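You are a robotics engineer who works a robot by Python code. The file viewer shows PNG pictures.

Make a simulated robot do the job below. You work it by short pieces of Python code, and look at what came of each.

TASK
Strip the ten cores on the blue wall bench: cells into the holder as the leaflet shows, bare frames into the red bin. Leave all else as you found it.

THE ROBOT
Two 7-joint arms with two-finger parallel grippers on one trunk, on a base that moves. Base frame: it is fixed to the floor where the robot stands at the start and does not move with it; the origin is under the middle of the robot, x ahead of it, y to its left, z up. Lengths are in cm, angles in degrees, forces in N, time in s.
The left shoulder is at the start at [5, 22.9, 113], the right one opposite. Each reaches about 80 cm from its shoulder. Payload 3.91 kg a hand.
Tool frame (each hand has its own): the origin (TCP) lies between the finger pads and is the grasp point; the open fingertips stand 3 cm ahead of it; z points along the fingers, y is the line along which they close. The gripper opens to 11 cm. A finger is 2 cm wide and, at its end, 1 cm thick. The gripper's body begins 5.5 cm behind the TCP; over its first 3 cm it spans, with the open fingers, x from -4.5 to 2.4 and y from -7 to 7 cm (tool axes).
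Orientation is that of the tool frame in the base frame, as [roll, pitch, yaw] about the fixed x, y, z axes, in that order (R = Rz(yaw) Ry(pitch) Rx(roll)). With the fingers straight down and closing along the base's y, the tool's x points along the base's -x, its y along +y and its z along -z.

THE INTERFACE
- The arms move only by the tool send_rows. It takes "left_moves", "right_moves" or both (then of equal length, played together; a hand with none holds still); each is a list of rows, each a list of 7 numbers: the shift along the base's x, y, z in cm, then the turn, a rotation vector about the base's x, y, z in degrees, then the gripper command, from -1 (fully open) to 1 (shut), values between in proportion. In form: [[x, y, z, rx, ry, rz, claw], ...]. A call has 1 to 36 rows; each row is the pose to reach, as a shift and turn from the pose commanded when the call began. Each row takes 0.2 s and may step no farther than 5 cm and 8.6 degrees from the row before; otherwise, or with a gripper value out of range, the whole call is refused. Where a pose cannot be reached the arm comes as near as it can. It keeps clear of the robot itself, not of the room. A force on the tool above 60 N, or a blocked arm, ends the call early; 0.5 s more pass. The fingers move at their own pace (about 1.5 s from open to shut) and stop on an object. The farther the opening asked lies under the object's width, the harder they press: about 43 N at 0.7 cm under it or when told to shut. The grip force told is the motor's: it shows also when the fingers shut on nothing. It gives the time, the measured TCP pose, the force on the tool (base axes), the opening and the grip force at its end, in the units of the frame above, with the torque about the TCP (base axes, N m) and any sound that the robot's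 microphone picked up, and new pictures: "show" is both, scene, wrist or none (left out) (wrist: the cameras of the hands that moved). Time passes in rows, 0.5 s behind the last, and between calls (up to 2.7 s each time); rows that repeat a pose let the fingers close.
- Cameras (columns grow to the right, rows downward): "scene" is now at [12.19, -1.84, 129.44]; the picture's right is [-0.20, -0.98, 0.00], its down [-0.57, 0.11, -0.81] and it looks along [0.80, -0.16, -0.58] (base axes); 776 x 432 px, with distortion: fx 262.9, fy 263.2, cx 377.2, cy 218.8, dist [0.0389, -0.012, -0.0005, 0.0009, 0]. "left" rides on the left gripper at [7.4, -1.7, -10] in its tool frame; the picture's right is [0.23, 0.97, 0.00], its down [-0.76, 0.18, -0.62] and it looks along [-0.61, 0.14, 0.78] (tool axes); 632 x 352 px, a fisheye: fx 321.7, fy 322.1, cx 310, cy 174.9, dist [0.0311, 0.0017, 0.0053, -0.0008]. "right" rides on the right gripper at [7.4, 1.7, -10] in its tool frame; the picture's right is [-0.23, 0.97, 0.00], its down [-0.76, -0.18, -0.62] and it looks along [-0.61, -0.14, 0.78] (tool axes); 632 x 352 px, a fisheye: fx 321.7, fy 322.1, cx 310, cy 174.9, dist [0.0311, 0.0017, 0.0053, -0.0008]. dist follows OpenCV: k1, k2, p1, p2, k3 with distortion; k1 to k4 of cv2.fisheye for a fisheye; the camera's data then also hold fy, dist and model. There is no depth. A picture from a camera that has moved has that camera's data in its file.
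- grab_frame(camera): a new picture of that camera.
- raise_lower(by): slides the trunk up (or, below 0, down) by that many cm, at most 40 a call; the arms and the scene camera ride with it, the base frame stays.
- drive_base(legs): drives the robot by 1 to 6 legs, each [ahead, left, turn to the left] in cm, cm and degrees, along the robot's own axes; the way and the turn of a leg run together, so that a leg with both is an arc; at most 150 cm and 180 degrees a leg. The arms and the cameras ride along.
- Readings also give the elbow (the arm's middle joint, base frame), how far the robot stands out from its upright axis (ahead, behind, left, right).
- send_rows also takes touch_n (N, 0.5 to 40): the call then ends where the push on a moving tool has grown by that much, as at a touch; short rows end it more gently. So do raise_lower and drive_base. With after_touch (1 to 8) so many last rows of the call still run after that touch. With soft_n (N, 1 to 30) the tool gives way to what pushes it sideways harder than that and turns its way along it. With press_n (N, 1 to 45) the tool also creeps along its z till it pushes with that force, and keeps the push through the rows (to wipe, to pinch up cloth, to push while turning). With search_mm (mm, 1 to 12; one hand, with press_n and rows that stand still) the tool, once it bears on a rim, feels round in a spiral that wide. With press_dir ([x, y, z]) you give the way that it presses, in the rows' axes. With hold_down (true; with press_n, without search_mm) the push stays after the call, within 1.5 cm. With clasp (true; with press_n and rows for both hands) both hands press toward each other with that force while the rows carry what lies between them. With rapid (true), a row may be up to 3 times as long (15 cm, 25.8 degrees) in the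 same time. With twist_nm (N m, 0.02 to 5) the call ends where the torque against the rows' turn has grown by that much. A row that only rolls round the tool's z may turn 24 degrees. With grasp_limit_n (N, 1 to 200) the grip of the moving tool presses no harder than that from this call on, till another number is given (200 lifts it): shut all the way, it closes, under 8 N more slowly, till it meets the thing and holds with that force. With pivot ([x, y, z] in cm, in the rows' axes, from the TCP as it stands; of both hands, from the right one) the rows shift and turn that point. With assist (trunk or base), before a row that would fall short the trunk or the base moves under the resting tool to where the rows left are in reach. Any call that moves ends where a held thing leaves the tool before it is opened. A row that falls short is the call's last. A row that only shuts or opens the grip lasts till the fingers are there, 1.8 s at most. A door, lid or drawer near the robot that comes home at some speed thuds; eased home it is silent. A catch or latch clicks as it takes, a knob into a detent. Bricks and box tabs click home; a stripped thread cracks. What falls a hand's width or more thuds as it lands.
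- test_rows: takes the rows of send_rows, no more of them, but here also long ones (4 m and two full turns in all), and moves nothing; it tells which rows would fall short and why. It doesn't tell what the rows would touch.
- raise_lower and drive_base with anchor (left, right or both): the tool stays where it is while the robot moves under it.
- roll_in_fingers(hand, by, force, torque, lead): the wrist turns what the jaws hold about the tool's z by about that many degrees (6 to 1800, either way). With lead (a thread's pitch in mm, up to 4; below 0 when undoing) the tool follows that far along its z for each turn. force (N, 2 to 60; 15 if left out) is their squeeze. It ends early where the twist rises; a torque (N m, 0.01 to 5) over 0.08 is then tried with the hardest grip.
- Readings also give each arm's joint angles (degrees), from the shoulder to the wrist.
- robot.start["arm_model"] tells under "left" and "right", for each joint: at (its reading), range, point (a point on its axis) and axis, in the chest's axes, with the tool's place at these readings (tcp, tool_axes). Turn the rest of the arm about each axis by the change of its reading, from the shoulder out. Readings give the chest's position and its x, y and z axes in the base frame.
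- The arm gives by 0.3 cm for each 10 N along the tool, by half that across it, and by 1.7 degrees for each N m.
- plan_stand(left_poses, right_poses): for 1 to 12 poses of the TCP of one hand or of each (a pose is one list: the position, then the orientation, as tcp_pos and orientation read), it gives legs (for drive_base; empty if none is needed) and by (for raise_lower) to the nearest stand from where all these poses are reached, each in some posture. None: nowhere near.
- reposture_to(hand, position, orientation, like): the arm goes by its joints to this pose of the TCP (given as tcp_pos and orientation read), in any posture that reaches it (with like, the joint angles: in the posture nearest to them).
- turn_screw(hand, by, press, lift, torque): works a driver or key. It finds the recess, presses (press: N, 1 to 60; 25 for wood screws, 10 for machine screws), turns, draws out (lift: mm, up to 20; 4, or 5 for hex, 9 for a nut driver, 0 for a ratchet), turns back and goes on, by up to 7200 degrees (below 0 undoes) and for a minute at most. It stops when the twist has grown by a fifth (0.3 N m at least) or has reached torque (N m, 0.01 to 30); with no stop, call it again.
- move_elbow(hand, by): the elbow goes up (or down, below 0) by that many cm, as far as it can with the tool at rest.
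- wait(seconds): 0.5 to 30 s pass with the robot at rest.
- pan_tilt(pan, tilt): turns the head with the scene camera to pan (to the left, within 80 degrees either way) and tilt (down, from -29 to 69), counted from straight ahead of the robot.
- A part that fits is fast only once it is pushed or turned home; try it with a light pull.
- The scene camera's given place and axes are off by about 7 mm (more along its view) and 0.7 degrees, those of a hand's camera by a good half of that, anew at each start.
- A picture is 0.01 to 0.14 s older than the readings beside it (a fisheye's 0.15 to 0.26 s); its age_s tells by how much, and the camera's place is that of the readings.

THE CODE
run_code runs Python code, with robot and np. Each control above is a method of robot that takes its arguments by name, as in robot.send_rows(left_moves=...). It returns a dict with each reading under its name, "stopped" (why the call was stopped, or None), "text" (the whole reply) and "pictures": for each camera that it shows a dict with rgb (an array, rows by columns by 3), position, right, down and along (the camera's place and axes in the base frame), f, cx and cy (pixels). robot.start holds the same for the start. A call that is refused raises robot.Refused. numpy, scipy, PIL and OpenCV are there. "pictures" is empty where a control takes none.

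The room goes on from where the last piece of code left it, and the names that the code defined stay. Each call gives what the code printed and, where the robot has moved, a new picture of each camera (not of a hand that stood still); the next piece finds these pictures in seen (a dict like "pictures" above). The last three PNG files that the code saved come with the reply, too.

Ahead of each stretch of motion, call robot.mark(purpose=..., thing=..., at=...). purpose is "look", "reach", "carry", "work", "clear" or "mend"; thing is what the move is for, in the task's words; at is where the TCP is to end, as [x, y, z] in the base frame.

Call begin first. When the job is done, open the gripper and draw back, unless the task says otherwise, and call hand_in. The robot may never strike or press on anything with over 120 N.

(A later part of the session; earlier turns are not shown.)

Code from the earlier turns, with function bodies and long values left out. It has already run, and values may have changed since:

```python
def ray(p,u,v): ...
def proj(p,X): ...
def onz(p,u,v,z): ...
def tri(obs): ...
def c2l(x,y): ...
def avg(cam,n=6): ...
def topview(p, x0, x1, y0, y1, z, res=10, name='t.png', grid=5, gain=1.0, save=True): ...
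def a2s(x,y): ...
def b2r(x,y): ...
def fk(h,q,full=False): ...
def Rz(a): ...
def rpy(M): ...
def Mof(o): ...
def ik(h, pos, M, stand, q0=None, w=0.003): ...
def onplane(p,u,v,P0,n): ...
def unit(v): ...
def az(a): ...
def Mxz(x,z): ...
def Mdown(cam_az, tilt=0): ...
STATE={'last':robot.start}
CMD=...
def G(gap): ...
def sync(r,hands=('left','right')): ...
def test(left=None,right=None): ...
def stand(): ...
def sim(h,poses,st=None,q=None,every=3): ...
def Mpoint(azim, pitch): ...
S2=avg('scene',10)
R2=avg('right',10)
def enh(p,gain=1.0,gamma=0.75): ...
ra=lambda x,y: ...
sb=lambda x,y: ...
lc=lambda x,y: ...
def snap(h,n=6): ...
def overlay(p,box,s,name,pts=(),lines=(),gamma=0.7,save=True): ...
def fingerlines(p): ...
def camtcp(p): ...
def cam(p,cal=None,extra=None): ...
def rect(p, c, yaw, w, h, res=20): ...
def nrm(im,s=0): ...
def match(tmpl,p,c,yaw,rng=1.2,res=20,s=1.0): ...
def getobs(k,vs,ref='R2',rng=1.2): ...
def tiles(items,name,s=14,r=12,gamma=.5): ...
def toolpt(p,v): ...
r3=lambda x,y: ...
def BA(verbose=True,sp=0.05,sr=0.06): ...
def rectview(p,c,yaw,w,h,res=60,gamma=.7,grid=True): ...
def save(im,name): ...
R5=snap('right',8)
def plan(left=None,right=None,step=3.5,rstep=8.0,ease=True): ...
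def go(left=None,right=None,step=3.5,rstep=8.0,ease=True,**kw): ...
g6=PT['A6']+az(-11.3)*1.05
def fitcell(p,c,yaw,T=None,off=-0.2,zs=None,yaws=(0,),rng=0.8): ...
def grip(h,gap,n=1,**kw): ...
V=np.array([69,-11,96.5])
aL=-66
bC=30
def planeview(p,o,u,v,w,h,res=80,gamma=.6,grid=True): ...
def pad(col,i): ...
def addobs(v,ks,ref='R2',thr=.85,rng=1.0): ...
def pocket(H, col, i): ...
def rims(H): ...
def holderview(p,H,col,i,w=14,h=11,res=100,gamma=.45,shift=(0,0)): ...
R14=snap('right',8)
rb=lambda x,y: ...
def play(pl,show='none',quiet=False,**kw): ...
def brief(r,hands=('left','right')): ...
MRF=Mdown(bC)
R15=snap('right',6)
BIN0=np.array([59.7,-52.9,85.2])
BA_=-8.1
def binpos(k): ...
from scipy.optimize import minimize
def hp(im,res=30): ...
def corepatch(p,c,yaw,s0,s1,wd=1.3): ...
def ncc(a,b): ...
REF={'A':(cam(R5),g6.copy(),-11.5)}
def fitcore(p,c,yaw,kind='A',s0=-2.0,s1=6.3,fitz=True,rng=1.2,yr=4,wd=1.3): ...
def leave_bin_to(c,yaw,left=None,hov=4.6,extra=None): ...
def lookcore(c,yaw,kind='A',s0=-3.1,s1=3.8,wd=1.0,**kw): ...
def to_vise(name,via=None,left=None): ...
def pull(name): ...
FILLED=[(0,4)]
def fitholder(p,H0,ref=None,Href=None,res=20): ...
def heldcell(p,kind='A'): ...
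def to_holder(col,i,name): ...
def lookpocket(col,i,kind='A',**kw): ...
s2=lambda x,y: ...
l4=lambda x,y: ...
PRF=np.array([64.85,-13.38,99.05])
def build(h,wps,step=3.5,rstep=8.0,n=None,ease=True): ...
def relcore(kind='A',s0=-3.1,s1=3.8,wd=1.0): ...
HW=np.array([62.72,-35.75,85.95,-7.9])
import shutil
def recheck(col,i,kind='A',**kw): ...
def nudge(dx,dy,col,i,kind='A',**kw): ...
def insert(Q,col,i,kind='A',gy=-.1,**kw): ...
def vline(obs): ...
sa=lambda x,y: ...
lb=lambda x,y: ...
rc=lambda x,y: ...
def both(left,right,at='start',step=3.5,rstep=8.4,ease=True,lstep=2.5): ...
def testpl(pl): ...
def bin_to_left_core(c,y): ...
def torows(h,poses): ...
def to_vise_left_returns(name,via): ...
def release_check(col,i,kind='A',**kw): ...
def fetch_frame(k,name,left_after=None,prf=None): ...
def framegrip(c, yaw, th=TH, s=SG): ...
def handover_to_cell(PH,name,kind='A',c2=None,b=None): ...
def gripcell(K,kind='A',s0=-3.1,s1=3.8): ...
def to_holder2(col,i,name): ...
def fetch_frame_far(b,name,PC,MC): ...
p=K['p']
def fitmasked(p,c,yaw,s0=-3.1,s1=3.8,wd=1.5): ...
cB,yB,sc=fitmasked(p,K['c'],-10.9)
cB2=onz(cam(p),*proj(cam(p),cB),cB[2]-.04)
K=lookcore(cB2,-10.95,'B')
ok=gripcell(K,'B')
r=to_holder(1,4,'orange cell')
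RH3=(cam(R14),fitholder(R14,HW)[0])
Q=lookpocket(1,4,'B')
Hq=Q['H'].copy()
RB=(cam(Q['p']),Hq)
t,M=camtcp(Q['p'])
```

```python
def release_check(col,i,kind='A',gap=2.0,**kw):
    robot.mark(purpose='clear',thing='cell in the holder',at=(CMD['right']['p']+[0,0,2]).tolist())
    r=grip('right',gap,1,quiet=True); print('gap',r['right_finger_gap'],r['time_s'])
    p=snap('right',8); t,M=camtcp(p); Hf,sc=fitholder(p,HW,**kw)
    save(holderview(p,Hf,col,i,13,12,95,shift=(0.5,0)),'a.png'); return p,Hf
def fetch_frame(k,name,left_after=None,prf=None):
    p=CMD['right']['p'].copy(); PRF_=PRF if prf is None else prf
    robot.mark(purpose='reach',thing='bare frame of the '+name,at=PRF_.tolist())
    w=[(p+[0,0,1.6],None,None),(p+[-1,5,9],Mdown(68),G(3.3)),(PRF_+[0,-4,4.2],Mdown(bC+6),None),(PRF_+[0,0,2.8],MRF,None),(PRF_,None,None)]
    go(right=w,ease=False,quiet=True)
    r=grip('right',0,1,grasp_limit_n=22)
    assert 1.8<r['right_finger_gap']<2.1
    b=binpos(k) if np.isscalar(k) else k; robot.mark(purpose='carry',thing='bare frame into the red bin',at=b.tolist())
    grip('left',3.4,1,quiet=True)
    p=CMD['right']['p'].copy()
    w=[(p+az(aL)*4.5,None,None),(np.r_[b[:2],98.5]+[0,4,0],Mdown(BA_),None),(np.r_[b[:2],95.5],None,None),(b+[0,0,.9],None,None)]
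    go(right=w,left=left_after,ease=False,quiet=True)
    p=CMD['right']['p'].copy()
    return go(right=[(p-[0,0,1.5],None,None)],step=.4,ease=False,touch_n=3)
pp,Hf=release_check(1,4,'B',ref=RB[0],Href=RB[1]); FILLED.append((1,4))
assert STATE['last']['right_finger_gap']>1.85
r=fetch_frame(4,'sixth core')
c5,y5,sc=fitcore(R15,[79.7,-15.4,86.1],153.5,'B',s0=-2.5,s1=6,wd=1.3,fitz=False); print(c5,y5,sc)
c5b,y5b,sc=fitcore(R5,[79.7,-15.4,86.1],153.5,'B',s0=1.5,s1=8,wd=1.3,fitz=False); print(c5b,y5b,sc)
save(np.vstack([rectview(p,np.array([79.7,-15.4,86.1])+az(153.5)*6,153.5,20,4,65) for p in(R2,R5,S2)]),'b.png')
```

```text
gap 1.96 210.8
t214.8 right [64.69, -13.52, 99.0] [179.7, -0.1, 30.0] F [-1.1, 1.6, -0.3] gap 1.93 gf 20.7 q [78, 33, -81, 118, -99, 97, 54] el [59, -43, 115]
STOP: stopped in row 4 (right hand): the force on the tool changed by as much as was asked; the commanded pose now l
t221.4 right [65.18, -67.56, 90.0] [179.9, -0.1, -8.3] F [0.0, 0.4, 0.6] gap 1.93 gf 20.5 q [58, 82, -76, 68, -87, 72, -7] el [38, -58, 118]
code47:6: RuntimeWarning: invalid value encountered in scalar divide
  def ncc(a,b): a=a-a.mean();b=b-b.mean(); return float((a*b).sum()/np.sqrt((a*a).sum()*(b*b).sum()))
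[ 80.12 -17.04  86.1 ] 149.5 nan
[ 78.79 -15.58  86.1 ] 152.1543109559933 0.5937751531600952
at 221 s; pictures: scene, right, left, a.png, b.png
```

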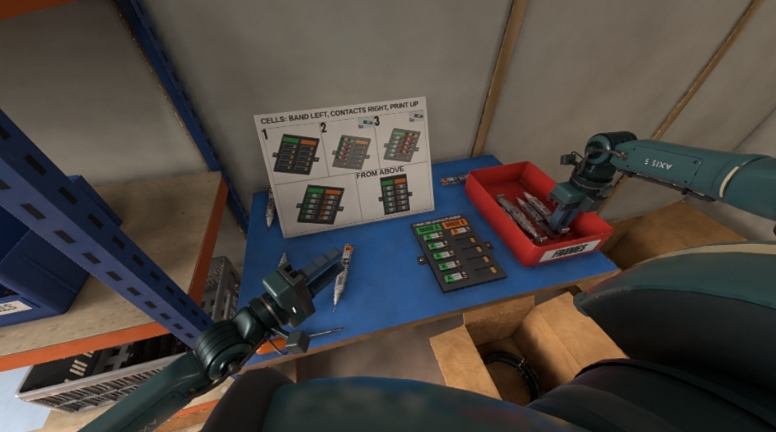

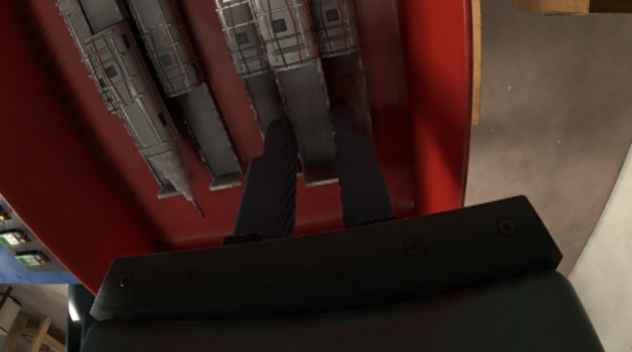

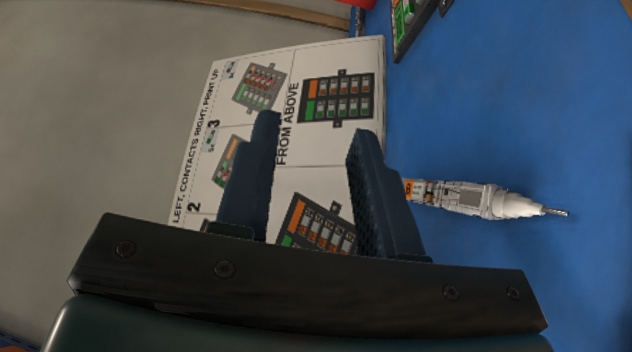

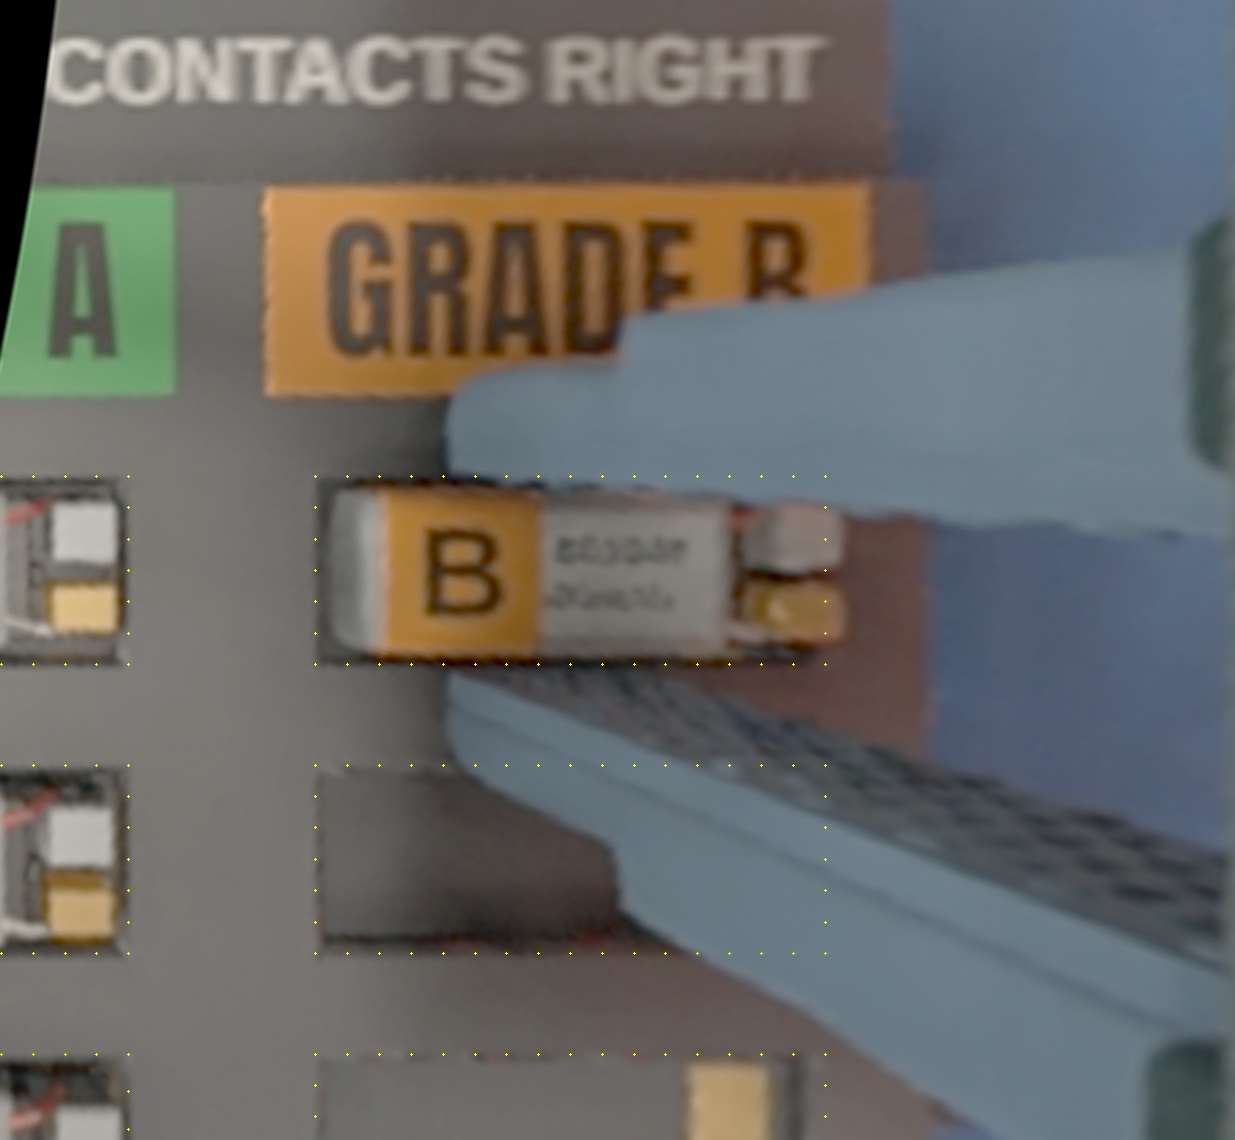

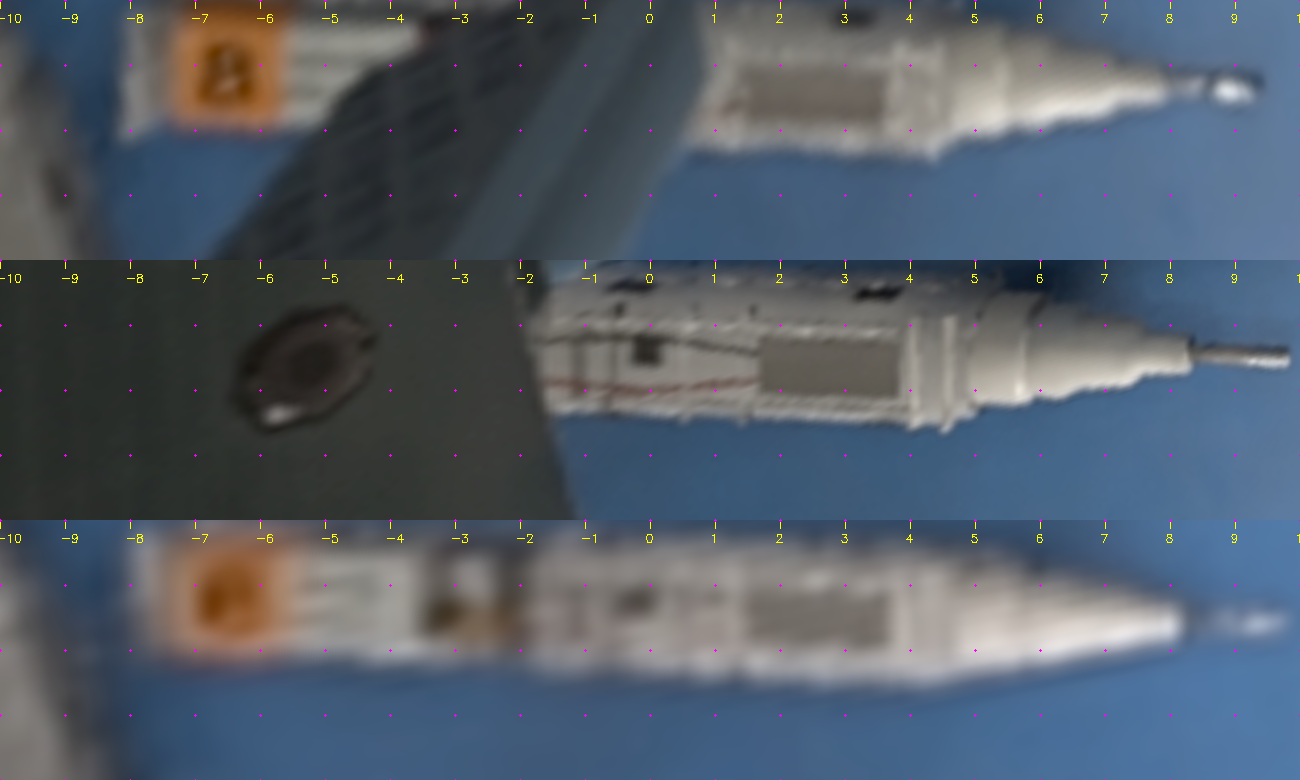

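```python
c5=np.array([78.87,-15.82,86.1]); y5=151.4
robot.mark(purpose='reach',thing='orange cell of the seventh core',at=[c5[0],c5[1],88.85])
grip('right',2.7,1,quiet=True)
p=CMD['right']['p'].copy(); tgt=np.r_[c5[:2],90.7]
w=[(np.r_[p[:2],97.5],None,None),([72,-48,98.5],Mdown(-16),G(2.8)),(tgt+[0,-4,4.5],Mdown(y5-180),None),(tgt+[0,0,1.2],None,None),(tgt,None,None)]
test(right=w); r=go(right=w)
K=lookcore(c5,y5,'B')
```

```text
every row is in reach
t226.7 right [78.94, -15.8, 90.53] [179.7, 0.1, -28.6] F [0.6, 0.4, -0.4] gap 2.74 gf 0.2 q [68, 25, -77, 82, -110, 90, 83] el [60, -39, 110]
core [ 78.35 -15.43  85.96] yaw 152.02 score 0.93 tool [-0.6  -0.29  4.61] dyaw 0.56 cmd [ 78.88 -15.82  90.67]
at 227 s; pictures: scene, right, a.png
```

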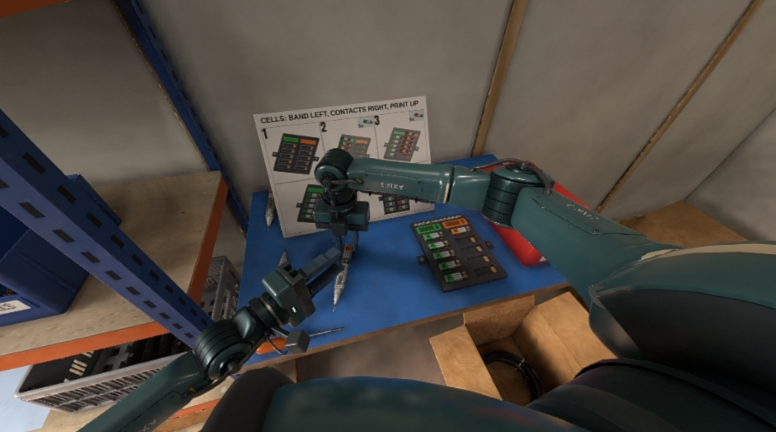

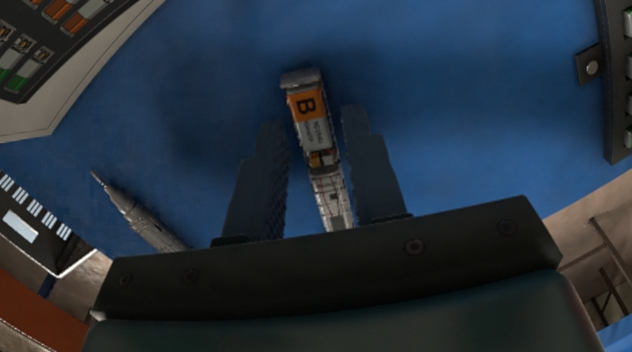

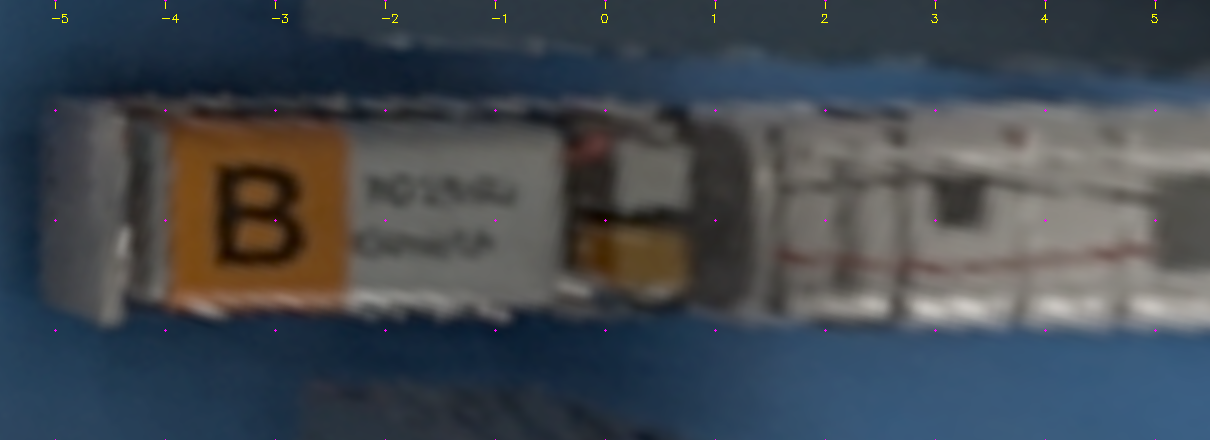

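```python
K['dy']-=.3
ok=gripcell(K,'B'); assert ok
PRV2=V+4.7*az(bC); PRV2[2]=99.72; MRV2=Mdown(bC)
robot.mark(purpose='carry',thing='seventh core, to the left hand',at=PRV2.tolist())
p=CMD['right']['p'].copy()
w=[(p+[0,0,2.2],None,None),([77,-16.5,93],Mdown(15),None),(PRV2+az(aL)*4.8,MRV2,None),(PRV2,None,None)]
test(right=w); r=go(right=w)
```

```text
before closing [-0.06  0.06  3.07] 0.92
t228.7 right [78.55, -15.45, 88.77] [179.6, -0.1, -28.7] F [-0.2, 0.1, 0.5] gap 1.57 gf 18.4 q [66, 24, -78, 81, -112, 88, 83] el [59, -39, 110]
gripped (array([-0.1 , -0.04,  2.7 ]), np.float64(0.9047977924346924))
every row is in reach
t231.6 right [73.08, -8.69, 99.64] [179.6, 0.0, 29.6] F [-0.6, 0.0, -0.7] gap 1.56 gf 21.0 q [78, 20, -78, 94, -101, 98, 43] el [62, -36, 115]
at 232 s; pictures: scene, right
```

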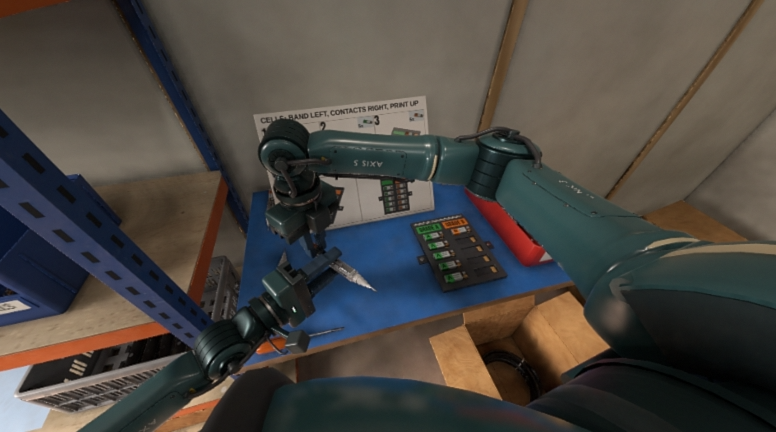

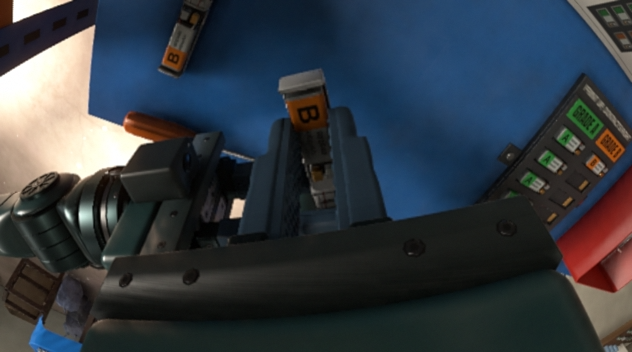

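```python
def pull(name):
    p=CMD['right']['p'].copy()
    robot.mark(purpose='work',thing=name+', pulled out of its frame',at=(p+[0,0,2.5]).tolist())
    r=grip('left',0,1,grasp_limit_n=40)
    assert 1.25<r['left_finger_gap']<1.55
    r=go(right=[(p+[0,0,2.5],None,None)],step=.3,ease=False)
    assert 'pop' in r['text'] and 1.45<r['right_finger_gap']<1.65
    return r
PC5=CMD['right']['p'].copy(); MC5=CMD['right']['M'].copy()
r=pull('orange cell')
HW=np.array([62.72,-35.7,85.95,-8.1])
r=to_holder2(1,3,'orange cell')
Q=lookpocket(1,3,'B',ref=RB[0],Href=RB[1])
```

```text
t232.4 left [68.34, -9.67, 96.59] [-90.0, -0.1, -155.7] F [-1.2, 0.7, -0.2] gap 1.38 gf 42.8 q [30, 35, -67, 110, -133, 0, -97] el [47, 34, 98]
t234.7 right [73.03, -8.71, 102.15] [179.8, 0.0, 30.0] F [-0.7, 0.2, 0.1] gap 1.56 gf 20.9 q [80, 20, -77, 95, -99, 101, 43] el [62, -36, 116]
  >> heard: pop
t238.3 right [70.77, -43.88, 90.34] [179.9, 0.1, 81.9] F [1.0, -0.1, -0.4] gap 1.56 gf 21.0 q [65, 70, -80, 99, -100, 78, -54] el [44, -56, 116]
holder [ 62.67 -35.95  86.14  -8.25] score 0.94 pocket in tool [-0.36  0.05  4.18] dyaw -0.31 cell [-0.26 -0.09  3.03] 0.9 cmd [ 70.76 -43.95  90.39]
at 238 s; pictures: scene, right, left, a.png
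```

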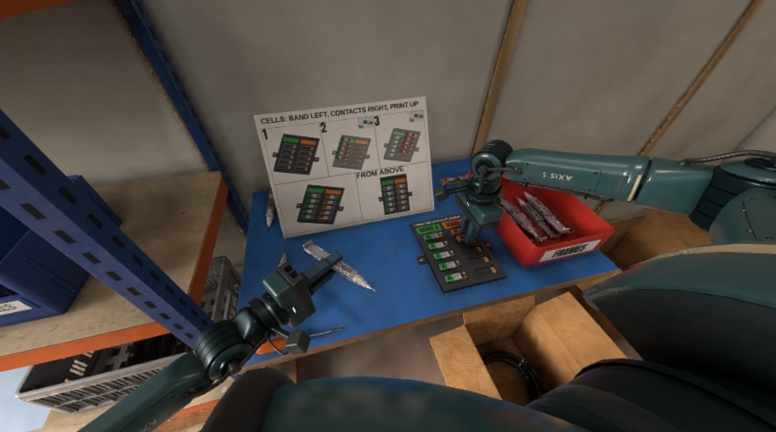

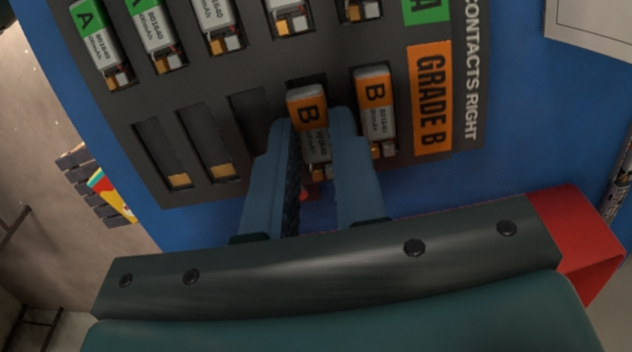

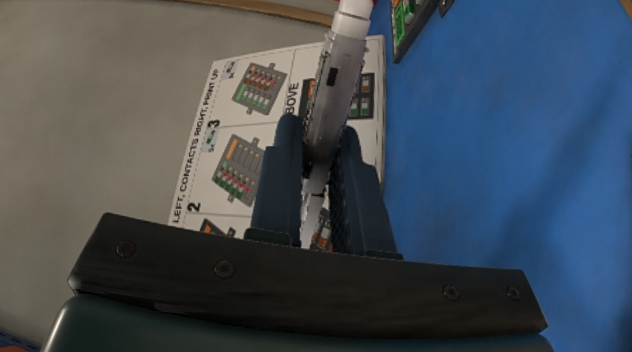

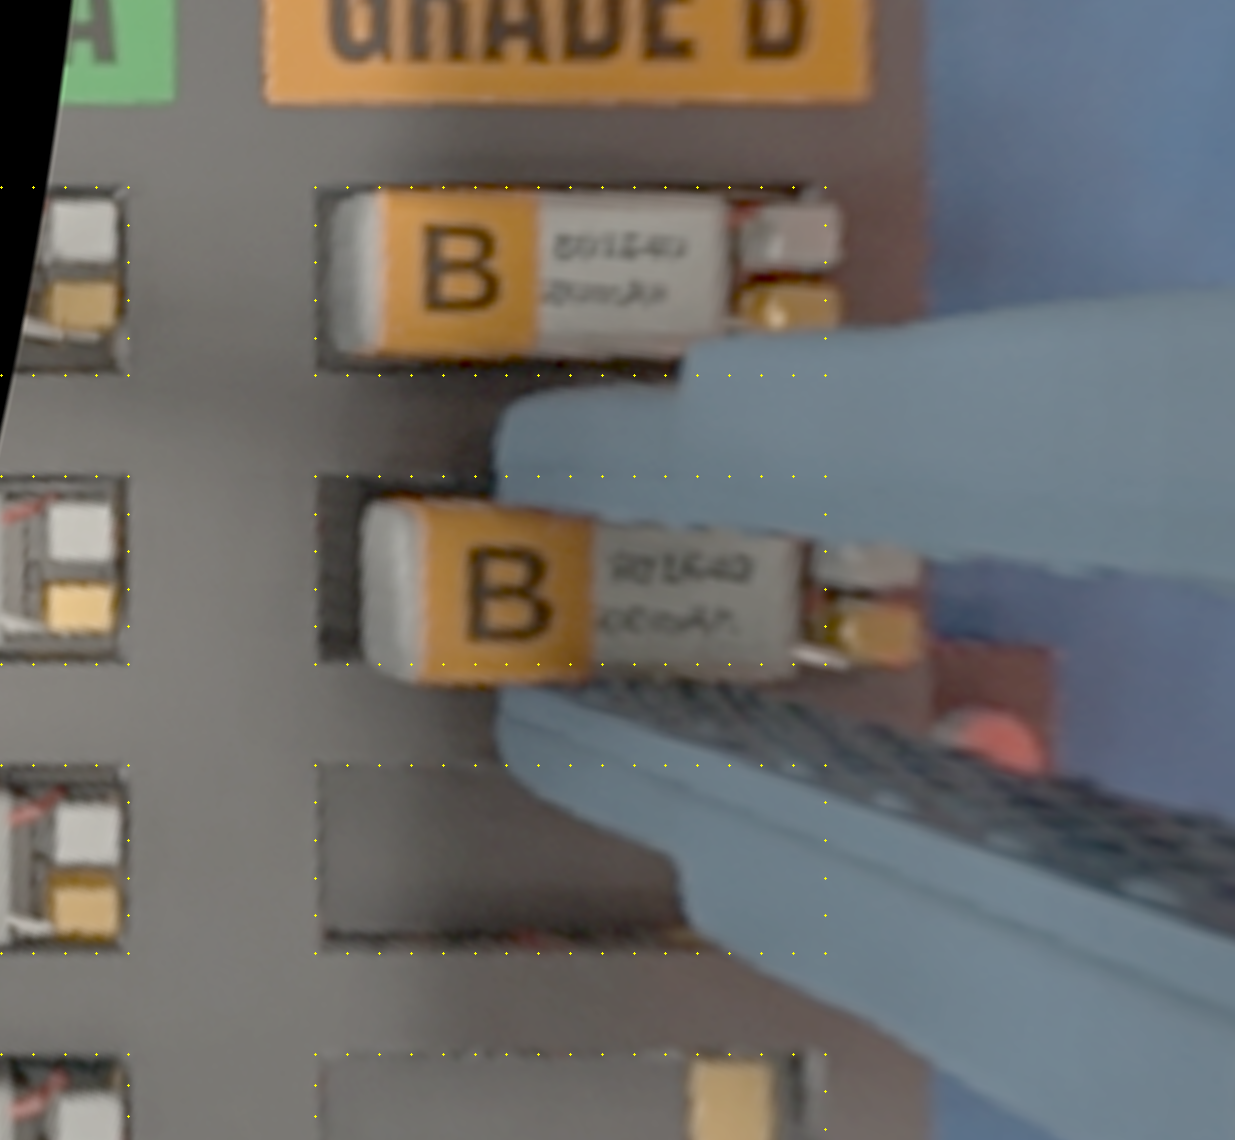

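```python
def onray(cell,z): return np.array([7.4-(7.4-cell[0])*(z+10)/(cell[2]+10),cell[1],z])
Q['cell']=onray(Q['cell'],2.75); print(Q['cell'])
rel=insert(Q,1,3,'B',gy=-.08,ref=RB[0],Href=RB[1])
```

```text
[-0.1  -0.09  2.75]
shift [ 0.12 -0.11 -1.08] goal [-0.27 -0.08  3.1 ]
STOP: stopped in row 7 (right hand): the force on the tool changed by as much as was asked; the commanded pose now l
t240.2 right [70.8, -44.05, 89.52] [179.8, 0.0, 81.4] F [0.1, 1.3, -0.1] gap 1.56 gf 20.8 q [64, 70, -80, 97, -101, 77, -54] el [44, -56, 116]
pocket in tool [-0.22 -0.09  3.27] score 0.94 cell (array([-0.2 , -0.08,  2.9 ]), np.float64(0.9290338158607483))
at 240 s; pictures: scene, right, a.png
```

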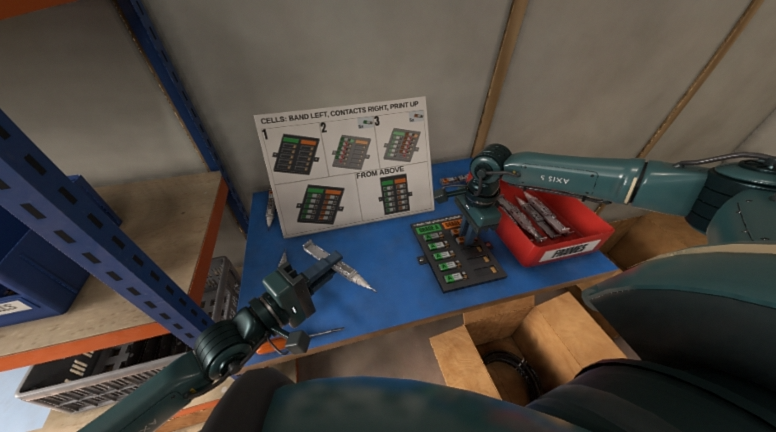

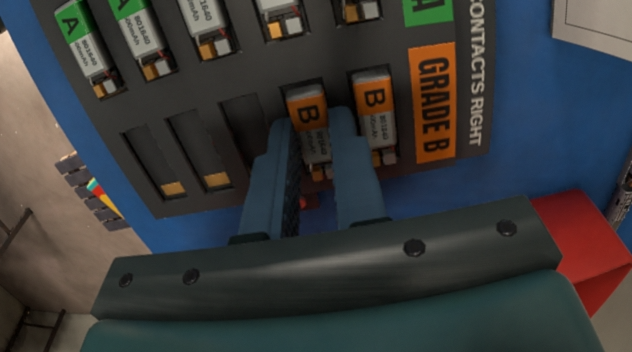

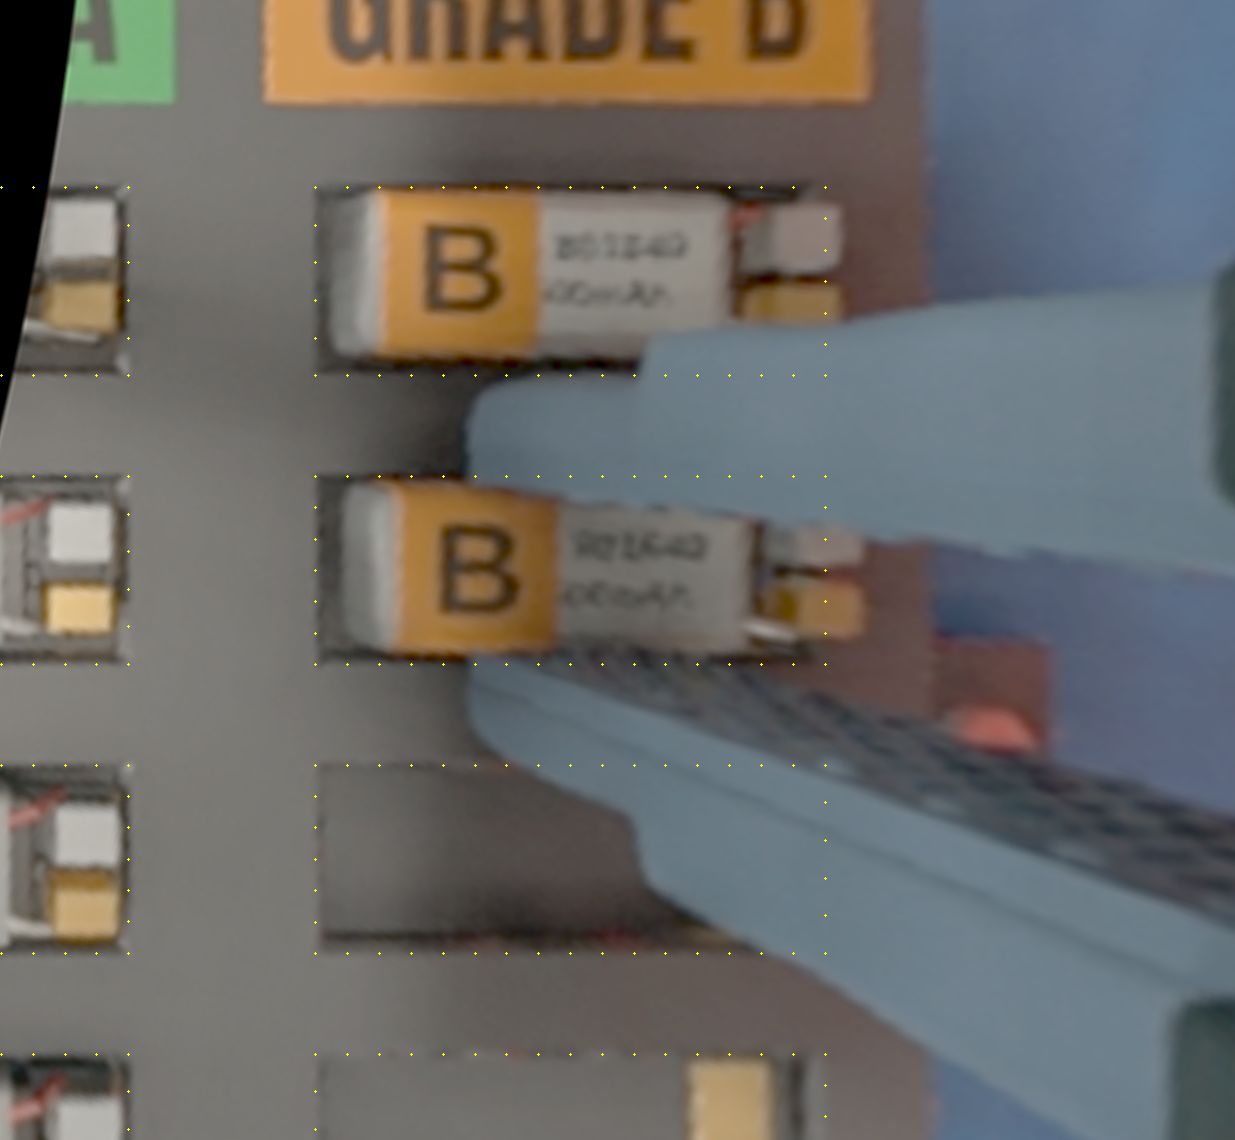

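```python
rel=nudge(.1,-.05,1,3,'B',ref=RB[0],Href=RB[1]); shutil.copy('a.png','b.png')
assert rel[2]<3.26
pp,Hf=release_check(1,3,'B',ref=RB[0],Href=RB[1])
```

```text
STOP: stopped in row 6 (right hand): the force on the tool changed by as much as was asked; the commanded pose now l
t241.9 right [70.7, -44.08, 89.2] [179.8, 0.0, 81.4] F [0.1, -0.3, 0.6] gap 1.56 gf 21.3 q [64, 70, -80, 98, -101, 76, -54] el [44, -56, 116]
pocket in tool [-0.3   0.04  3.09] score 0.94 cell (array([-0.23, -0.08,  2.96]), np.float64(0.9054247736930847))
gap 2.02 242.6
at 243 s; pictures: scene, right, b.png, a.png
```

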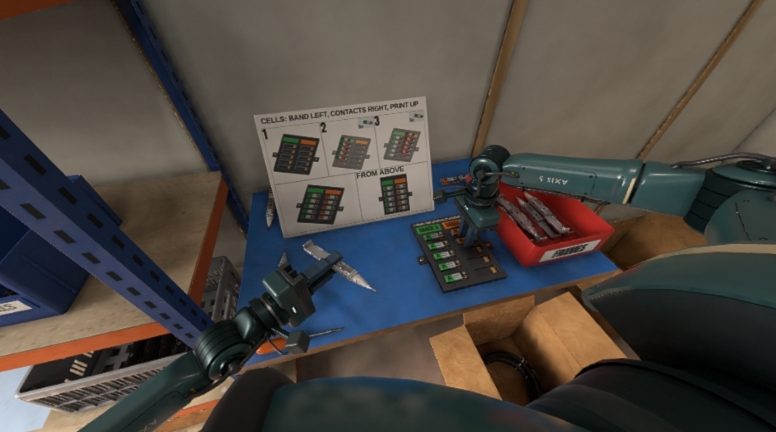

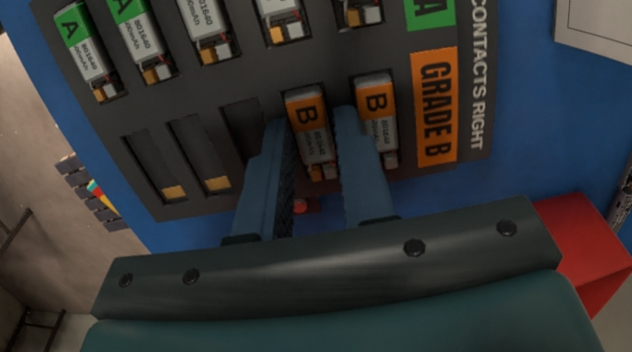

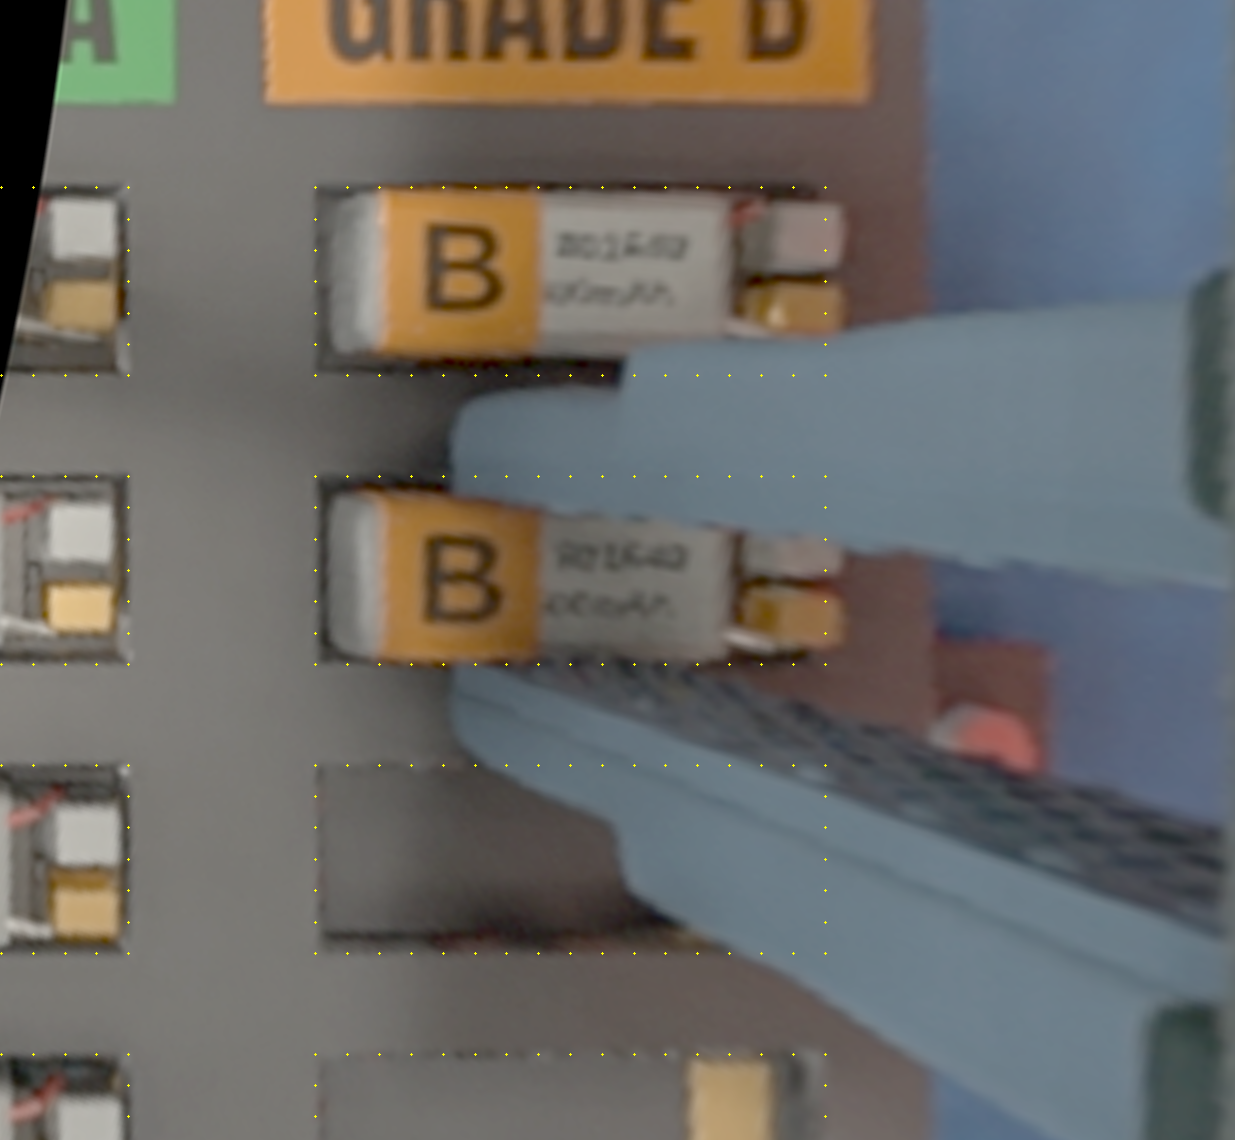

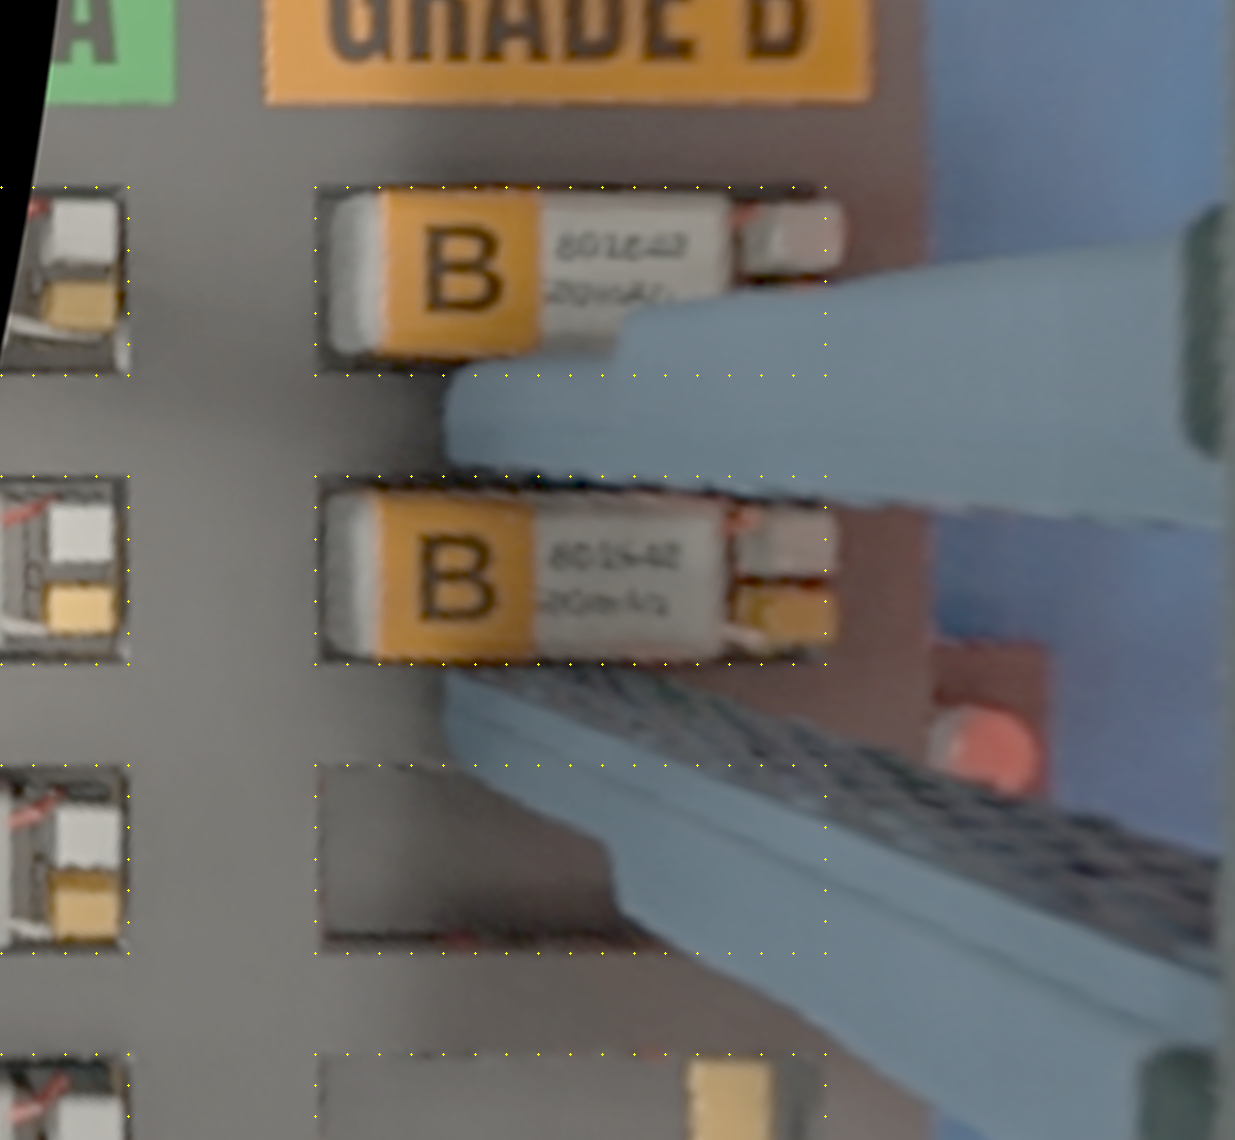

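```python
FILLED.append((1,3)); RB=(cam(pp),Hf.copy())
b=BIN0+az(BA_)*17.8+az(BA_-90)*9.8+[0,0,3+1.7]
r=fetch_frame_far(b,'seventh core',PC5,MC5)
c3=np.array([71.9,1.35,86.1]); y3=-12
save(np.vstack([rectview(p,c3+az(y3)*6,y3,20,4,65) for p in(R2,S2)]),'b.png')
robot.mark(purpose='reach',thing='orange cell of the eighth core',at=[c3[0],c3[1],88.85])
grip('right',2.7,1,quiet=True)
pl=bin_to_left_core(c3,y3); testpl(pl); r=play(pl)
K=lookcore(c3,y3,'B')
```

```text
t247.1 right [73.15, -8.74, 99.02] [-180.0, 0.2, 29.9] F [-2.4, 1.1, -0.9] gap 1.95 gf 19.6 q [77, 20, -78, 94, -102, 98, 42] el [62, -36, 114]
every row is in reach
STOP: stopped in row 4 (right hand): the force on the tool changed by as much as was asked; the commanded pose now l
t253.6 right [75.81, -65.17, 90.16] [-180.0, -0.2, -8.2] F [0.3, -0.9, 0.5] gap 1.95 gf 19.3 q [65, 60, -69, 42, -98, 80, -11] el [49, -53, 114]
every row is in reach
t260.7 left [58.05, -8.22, 94.67] [-90.0, -0.1, -155.9] F [-0.2, -0.3, -0.4] gap 3.4 gf 0.0 q [6, 38, -59, 124, -141, 2, -105] el [37, 36, 95]
t260.7 right [71.87, 1.46, 90.8] [179.9, -0.2, 168.0] F [0.0, 0.1, -0.4] gap 2.73 gf 0.0 q [71, 3, -86, 79, -108, 89, -93] el [62, -27, 111]
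core [71.97  1.56 86.06] yaw -13.44 score 0.90 tool [-0.1   0.16  4.65] dyaw -1.55 cmd [71.89  1.37 90.72]
at 261 s; pictures: scene, right, left, b.png, a.png
```

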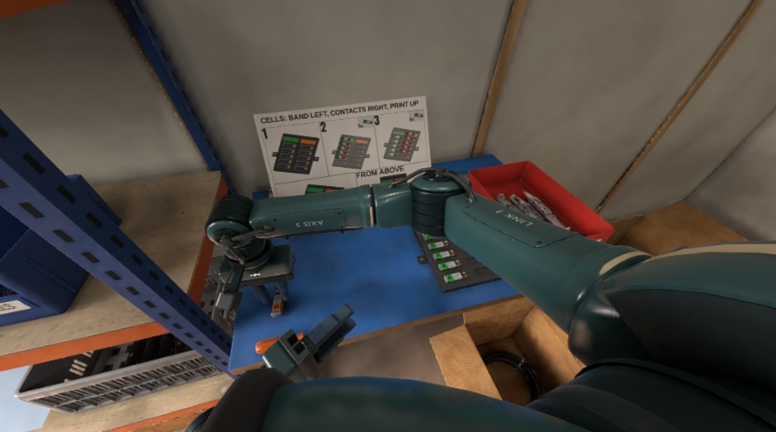

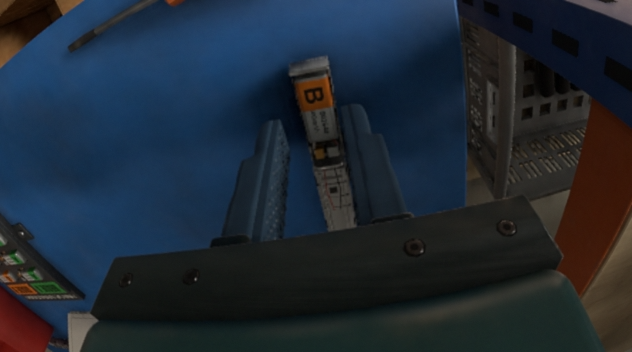

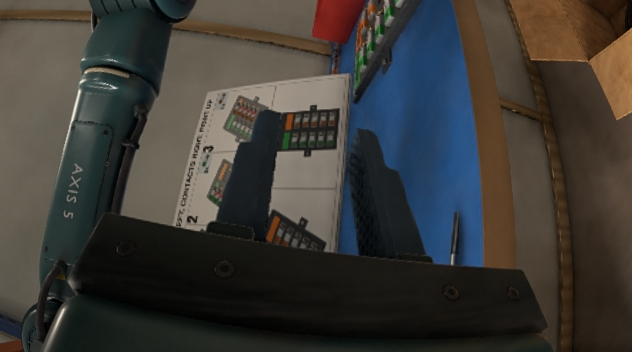

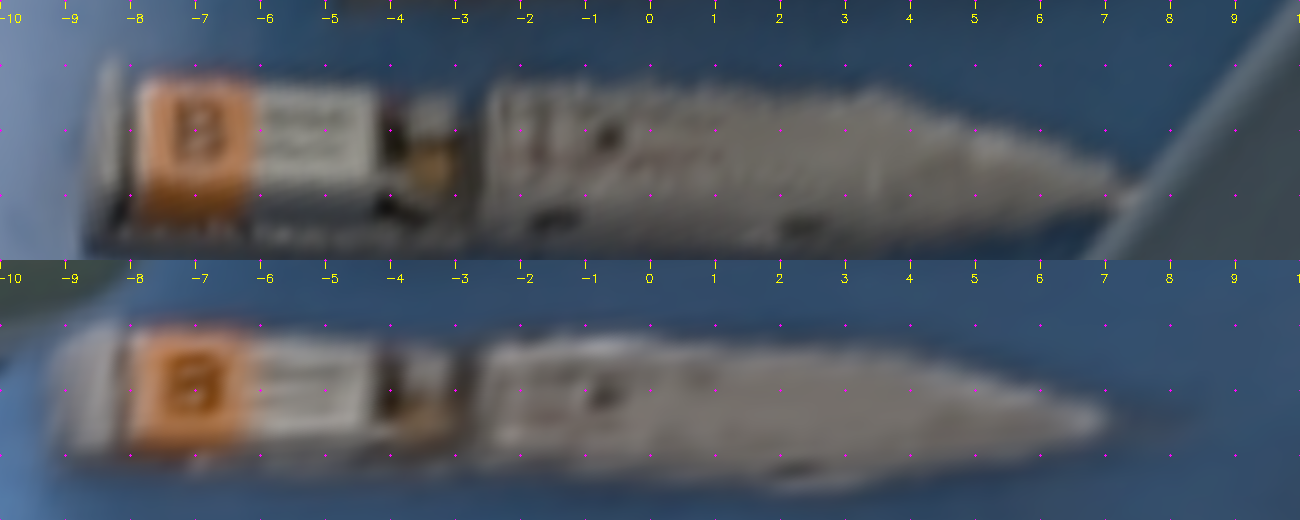

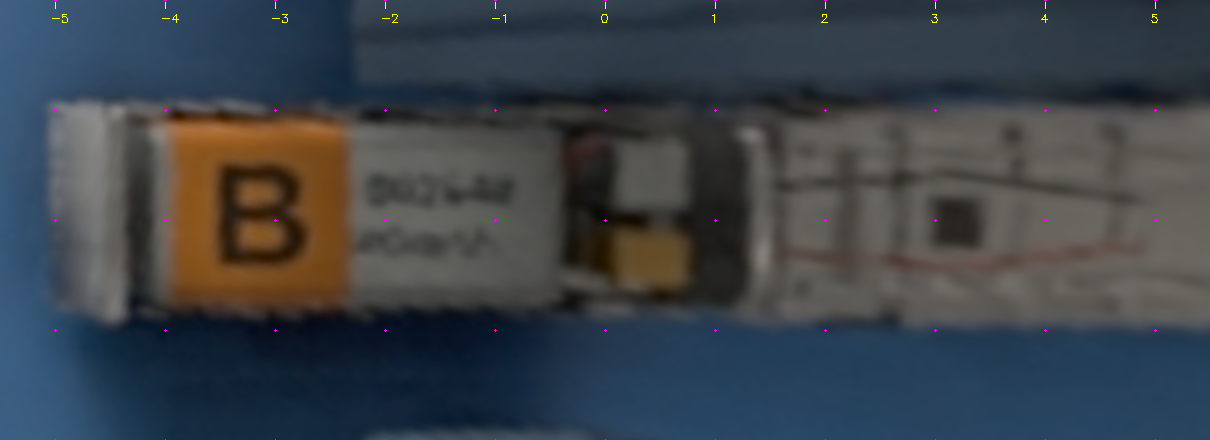

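```python
ok=gripcell(K,'B'); assert ok
p=CMD['right']['p'].copy()
r=to_vise_left_returns('eighth core',[(p+[-1,-5,9.5],None,None)])
r=pull('orange cell')
r=to_holder(1,2,'orange cell')
Q=lookpocket(1,2,'B',ref=RB[0],Href=RB[1])
```

```text
before closing [-0.21  0.03  2.82] 0.91
t262.8 right [72.05, 1.62, 89.02] [-180.0, -0.1, 166.4] F [0.0, -0.5, -0.7] gap 1.56 gf 19.0 q [70, 2, -88, 76, -110, 87, -92] el [62, -27, 110]
gripped (array([-0.01, -0.04,  2.8 ]), np.float64(0.8690602779388428))
every row is in reach
t266.0 left [68.15, -9.77, 96.62] [-90.0, -0.1, -155.9] F [0.0, -0.3, -1.2] gap 3.4 gf 0.0 q [30, 35, -67, 111, -132, 0, -97] el [47, 35, 98]
t266.0 right [64.91, -13.17, 99.77] [179.8, -0.1, -150.0] F [-0.4, 0.0, -0.3] gap 1.56 gf 18.5 q [78, 32, -80, 117, -98, 97, -127] el [59, -43, 115]
t266.7 left [68.15, -9.76, 96.57] [-90.1, -0.1, -155.9] F [1.0, 0.4, -0.1] gap 1.39 gf 43.0 q [30, 35, -67, 111, -132, 0, -97] el [47, 35, 98]
t269.1 right [64.98, -13.43, 102.09] [179.8, -0.1, -150.0] F [0.3, 0.6, -0.3] gap 1.56 gf 18.5 q [80, 33, -78, 118, -94, 100, -126] el [60, -43, 117]
  >> heard: pop
t273.2 right [67.56, -43.71, 90.36] [179.6, -0.1, 81.7] F [0.3, -0.3, -0.2] gap 1.56 gf 18.6 q [61, 75, -77, 106, -102, 77, -51] el [41, -57, 116]
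holder [ 62.69 -35.79  85.97  -8.33] score 0.94 pocket in tool [-0.21  0.01  4.35] dyaw -0.09 cell [-0.09 -0.07  2.95] 0.92 cmd [ 67.71 -43.57  90.39]
at 273 s; pictures: scene, right, left, a.png
```

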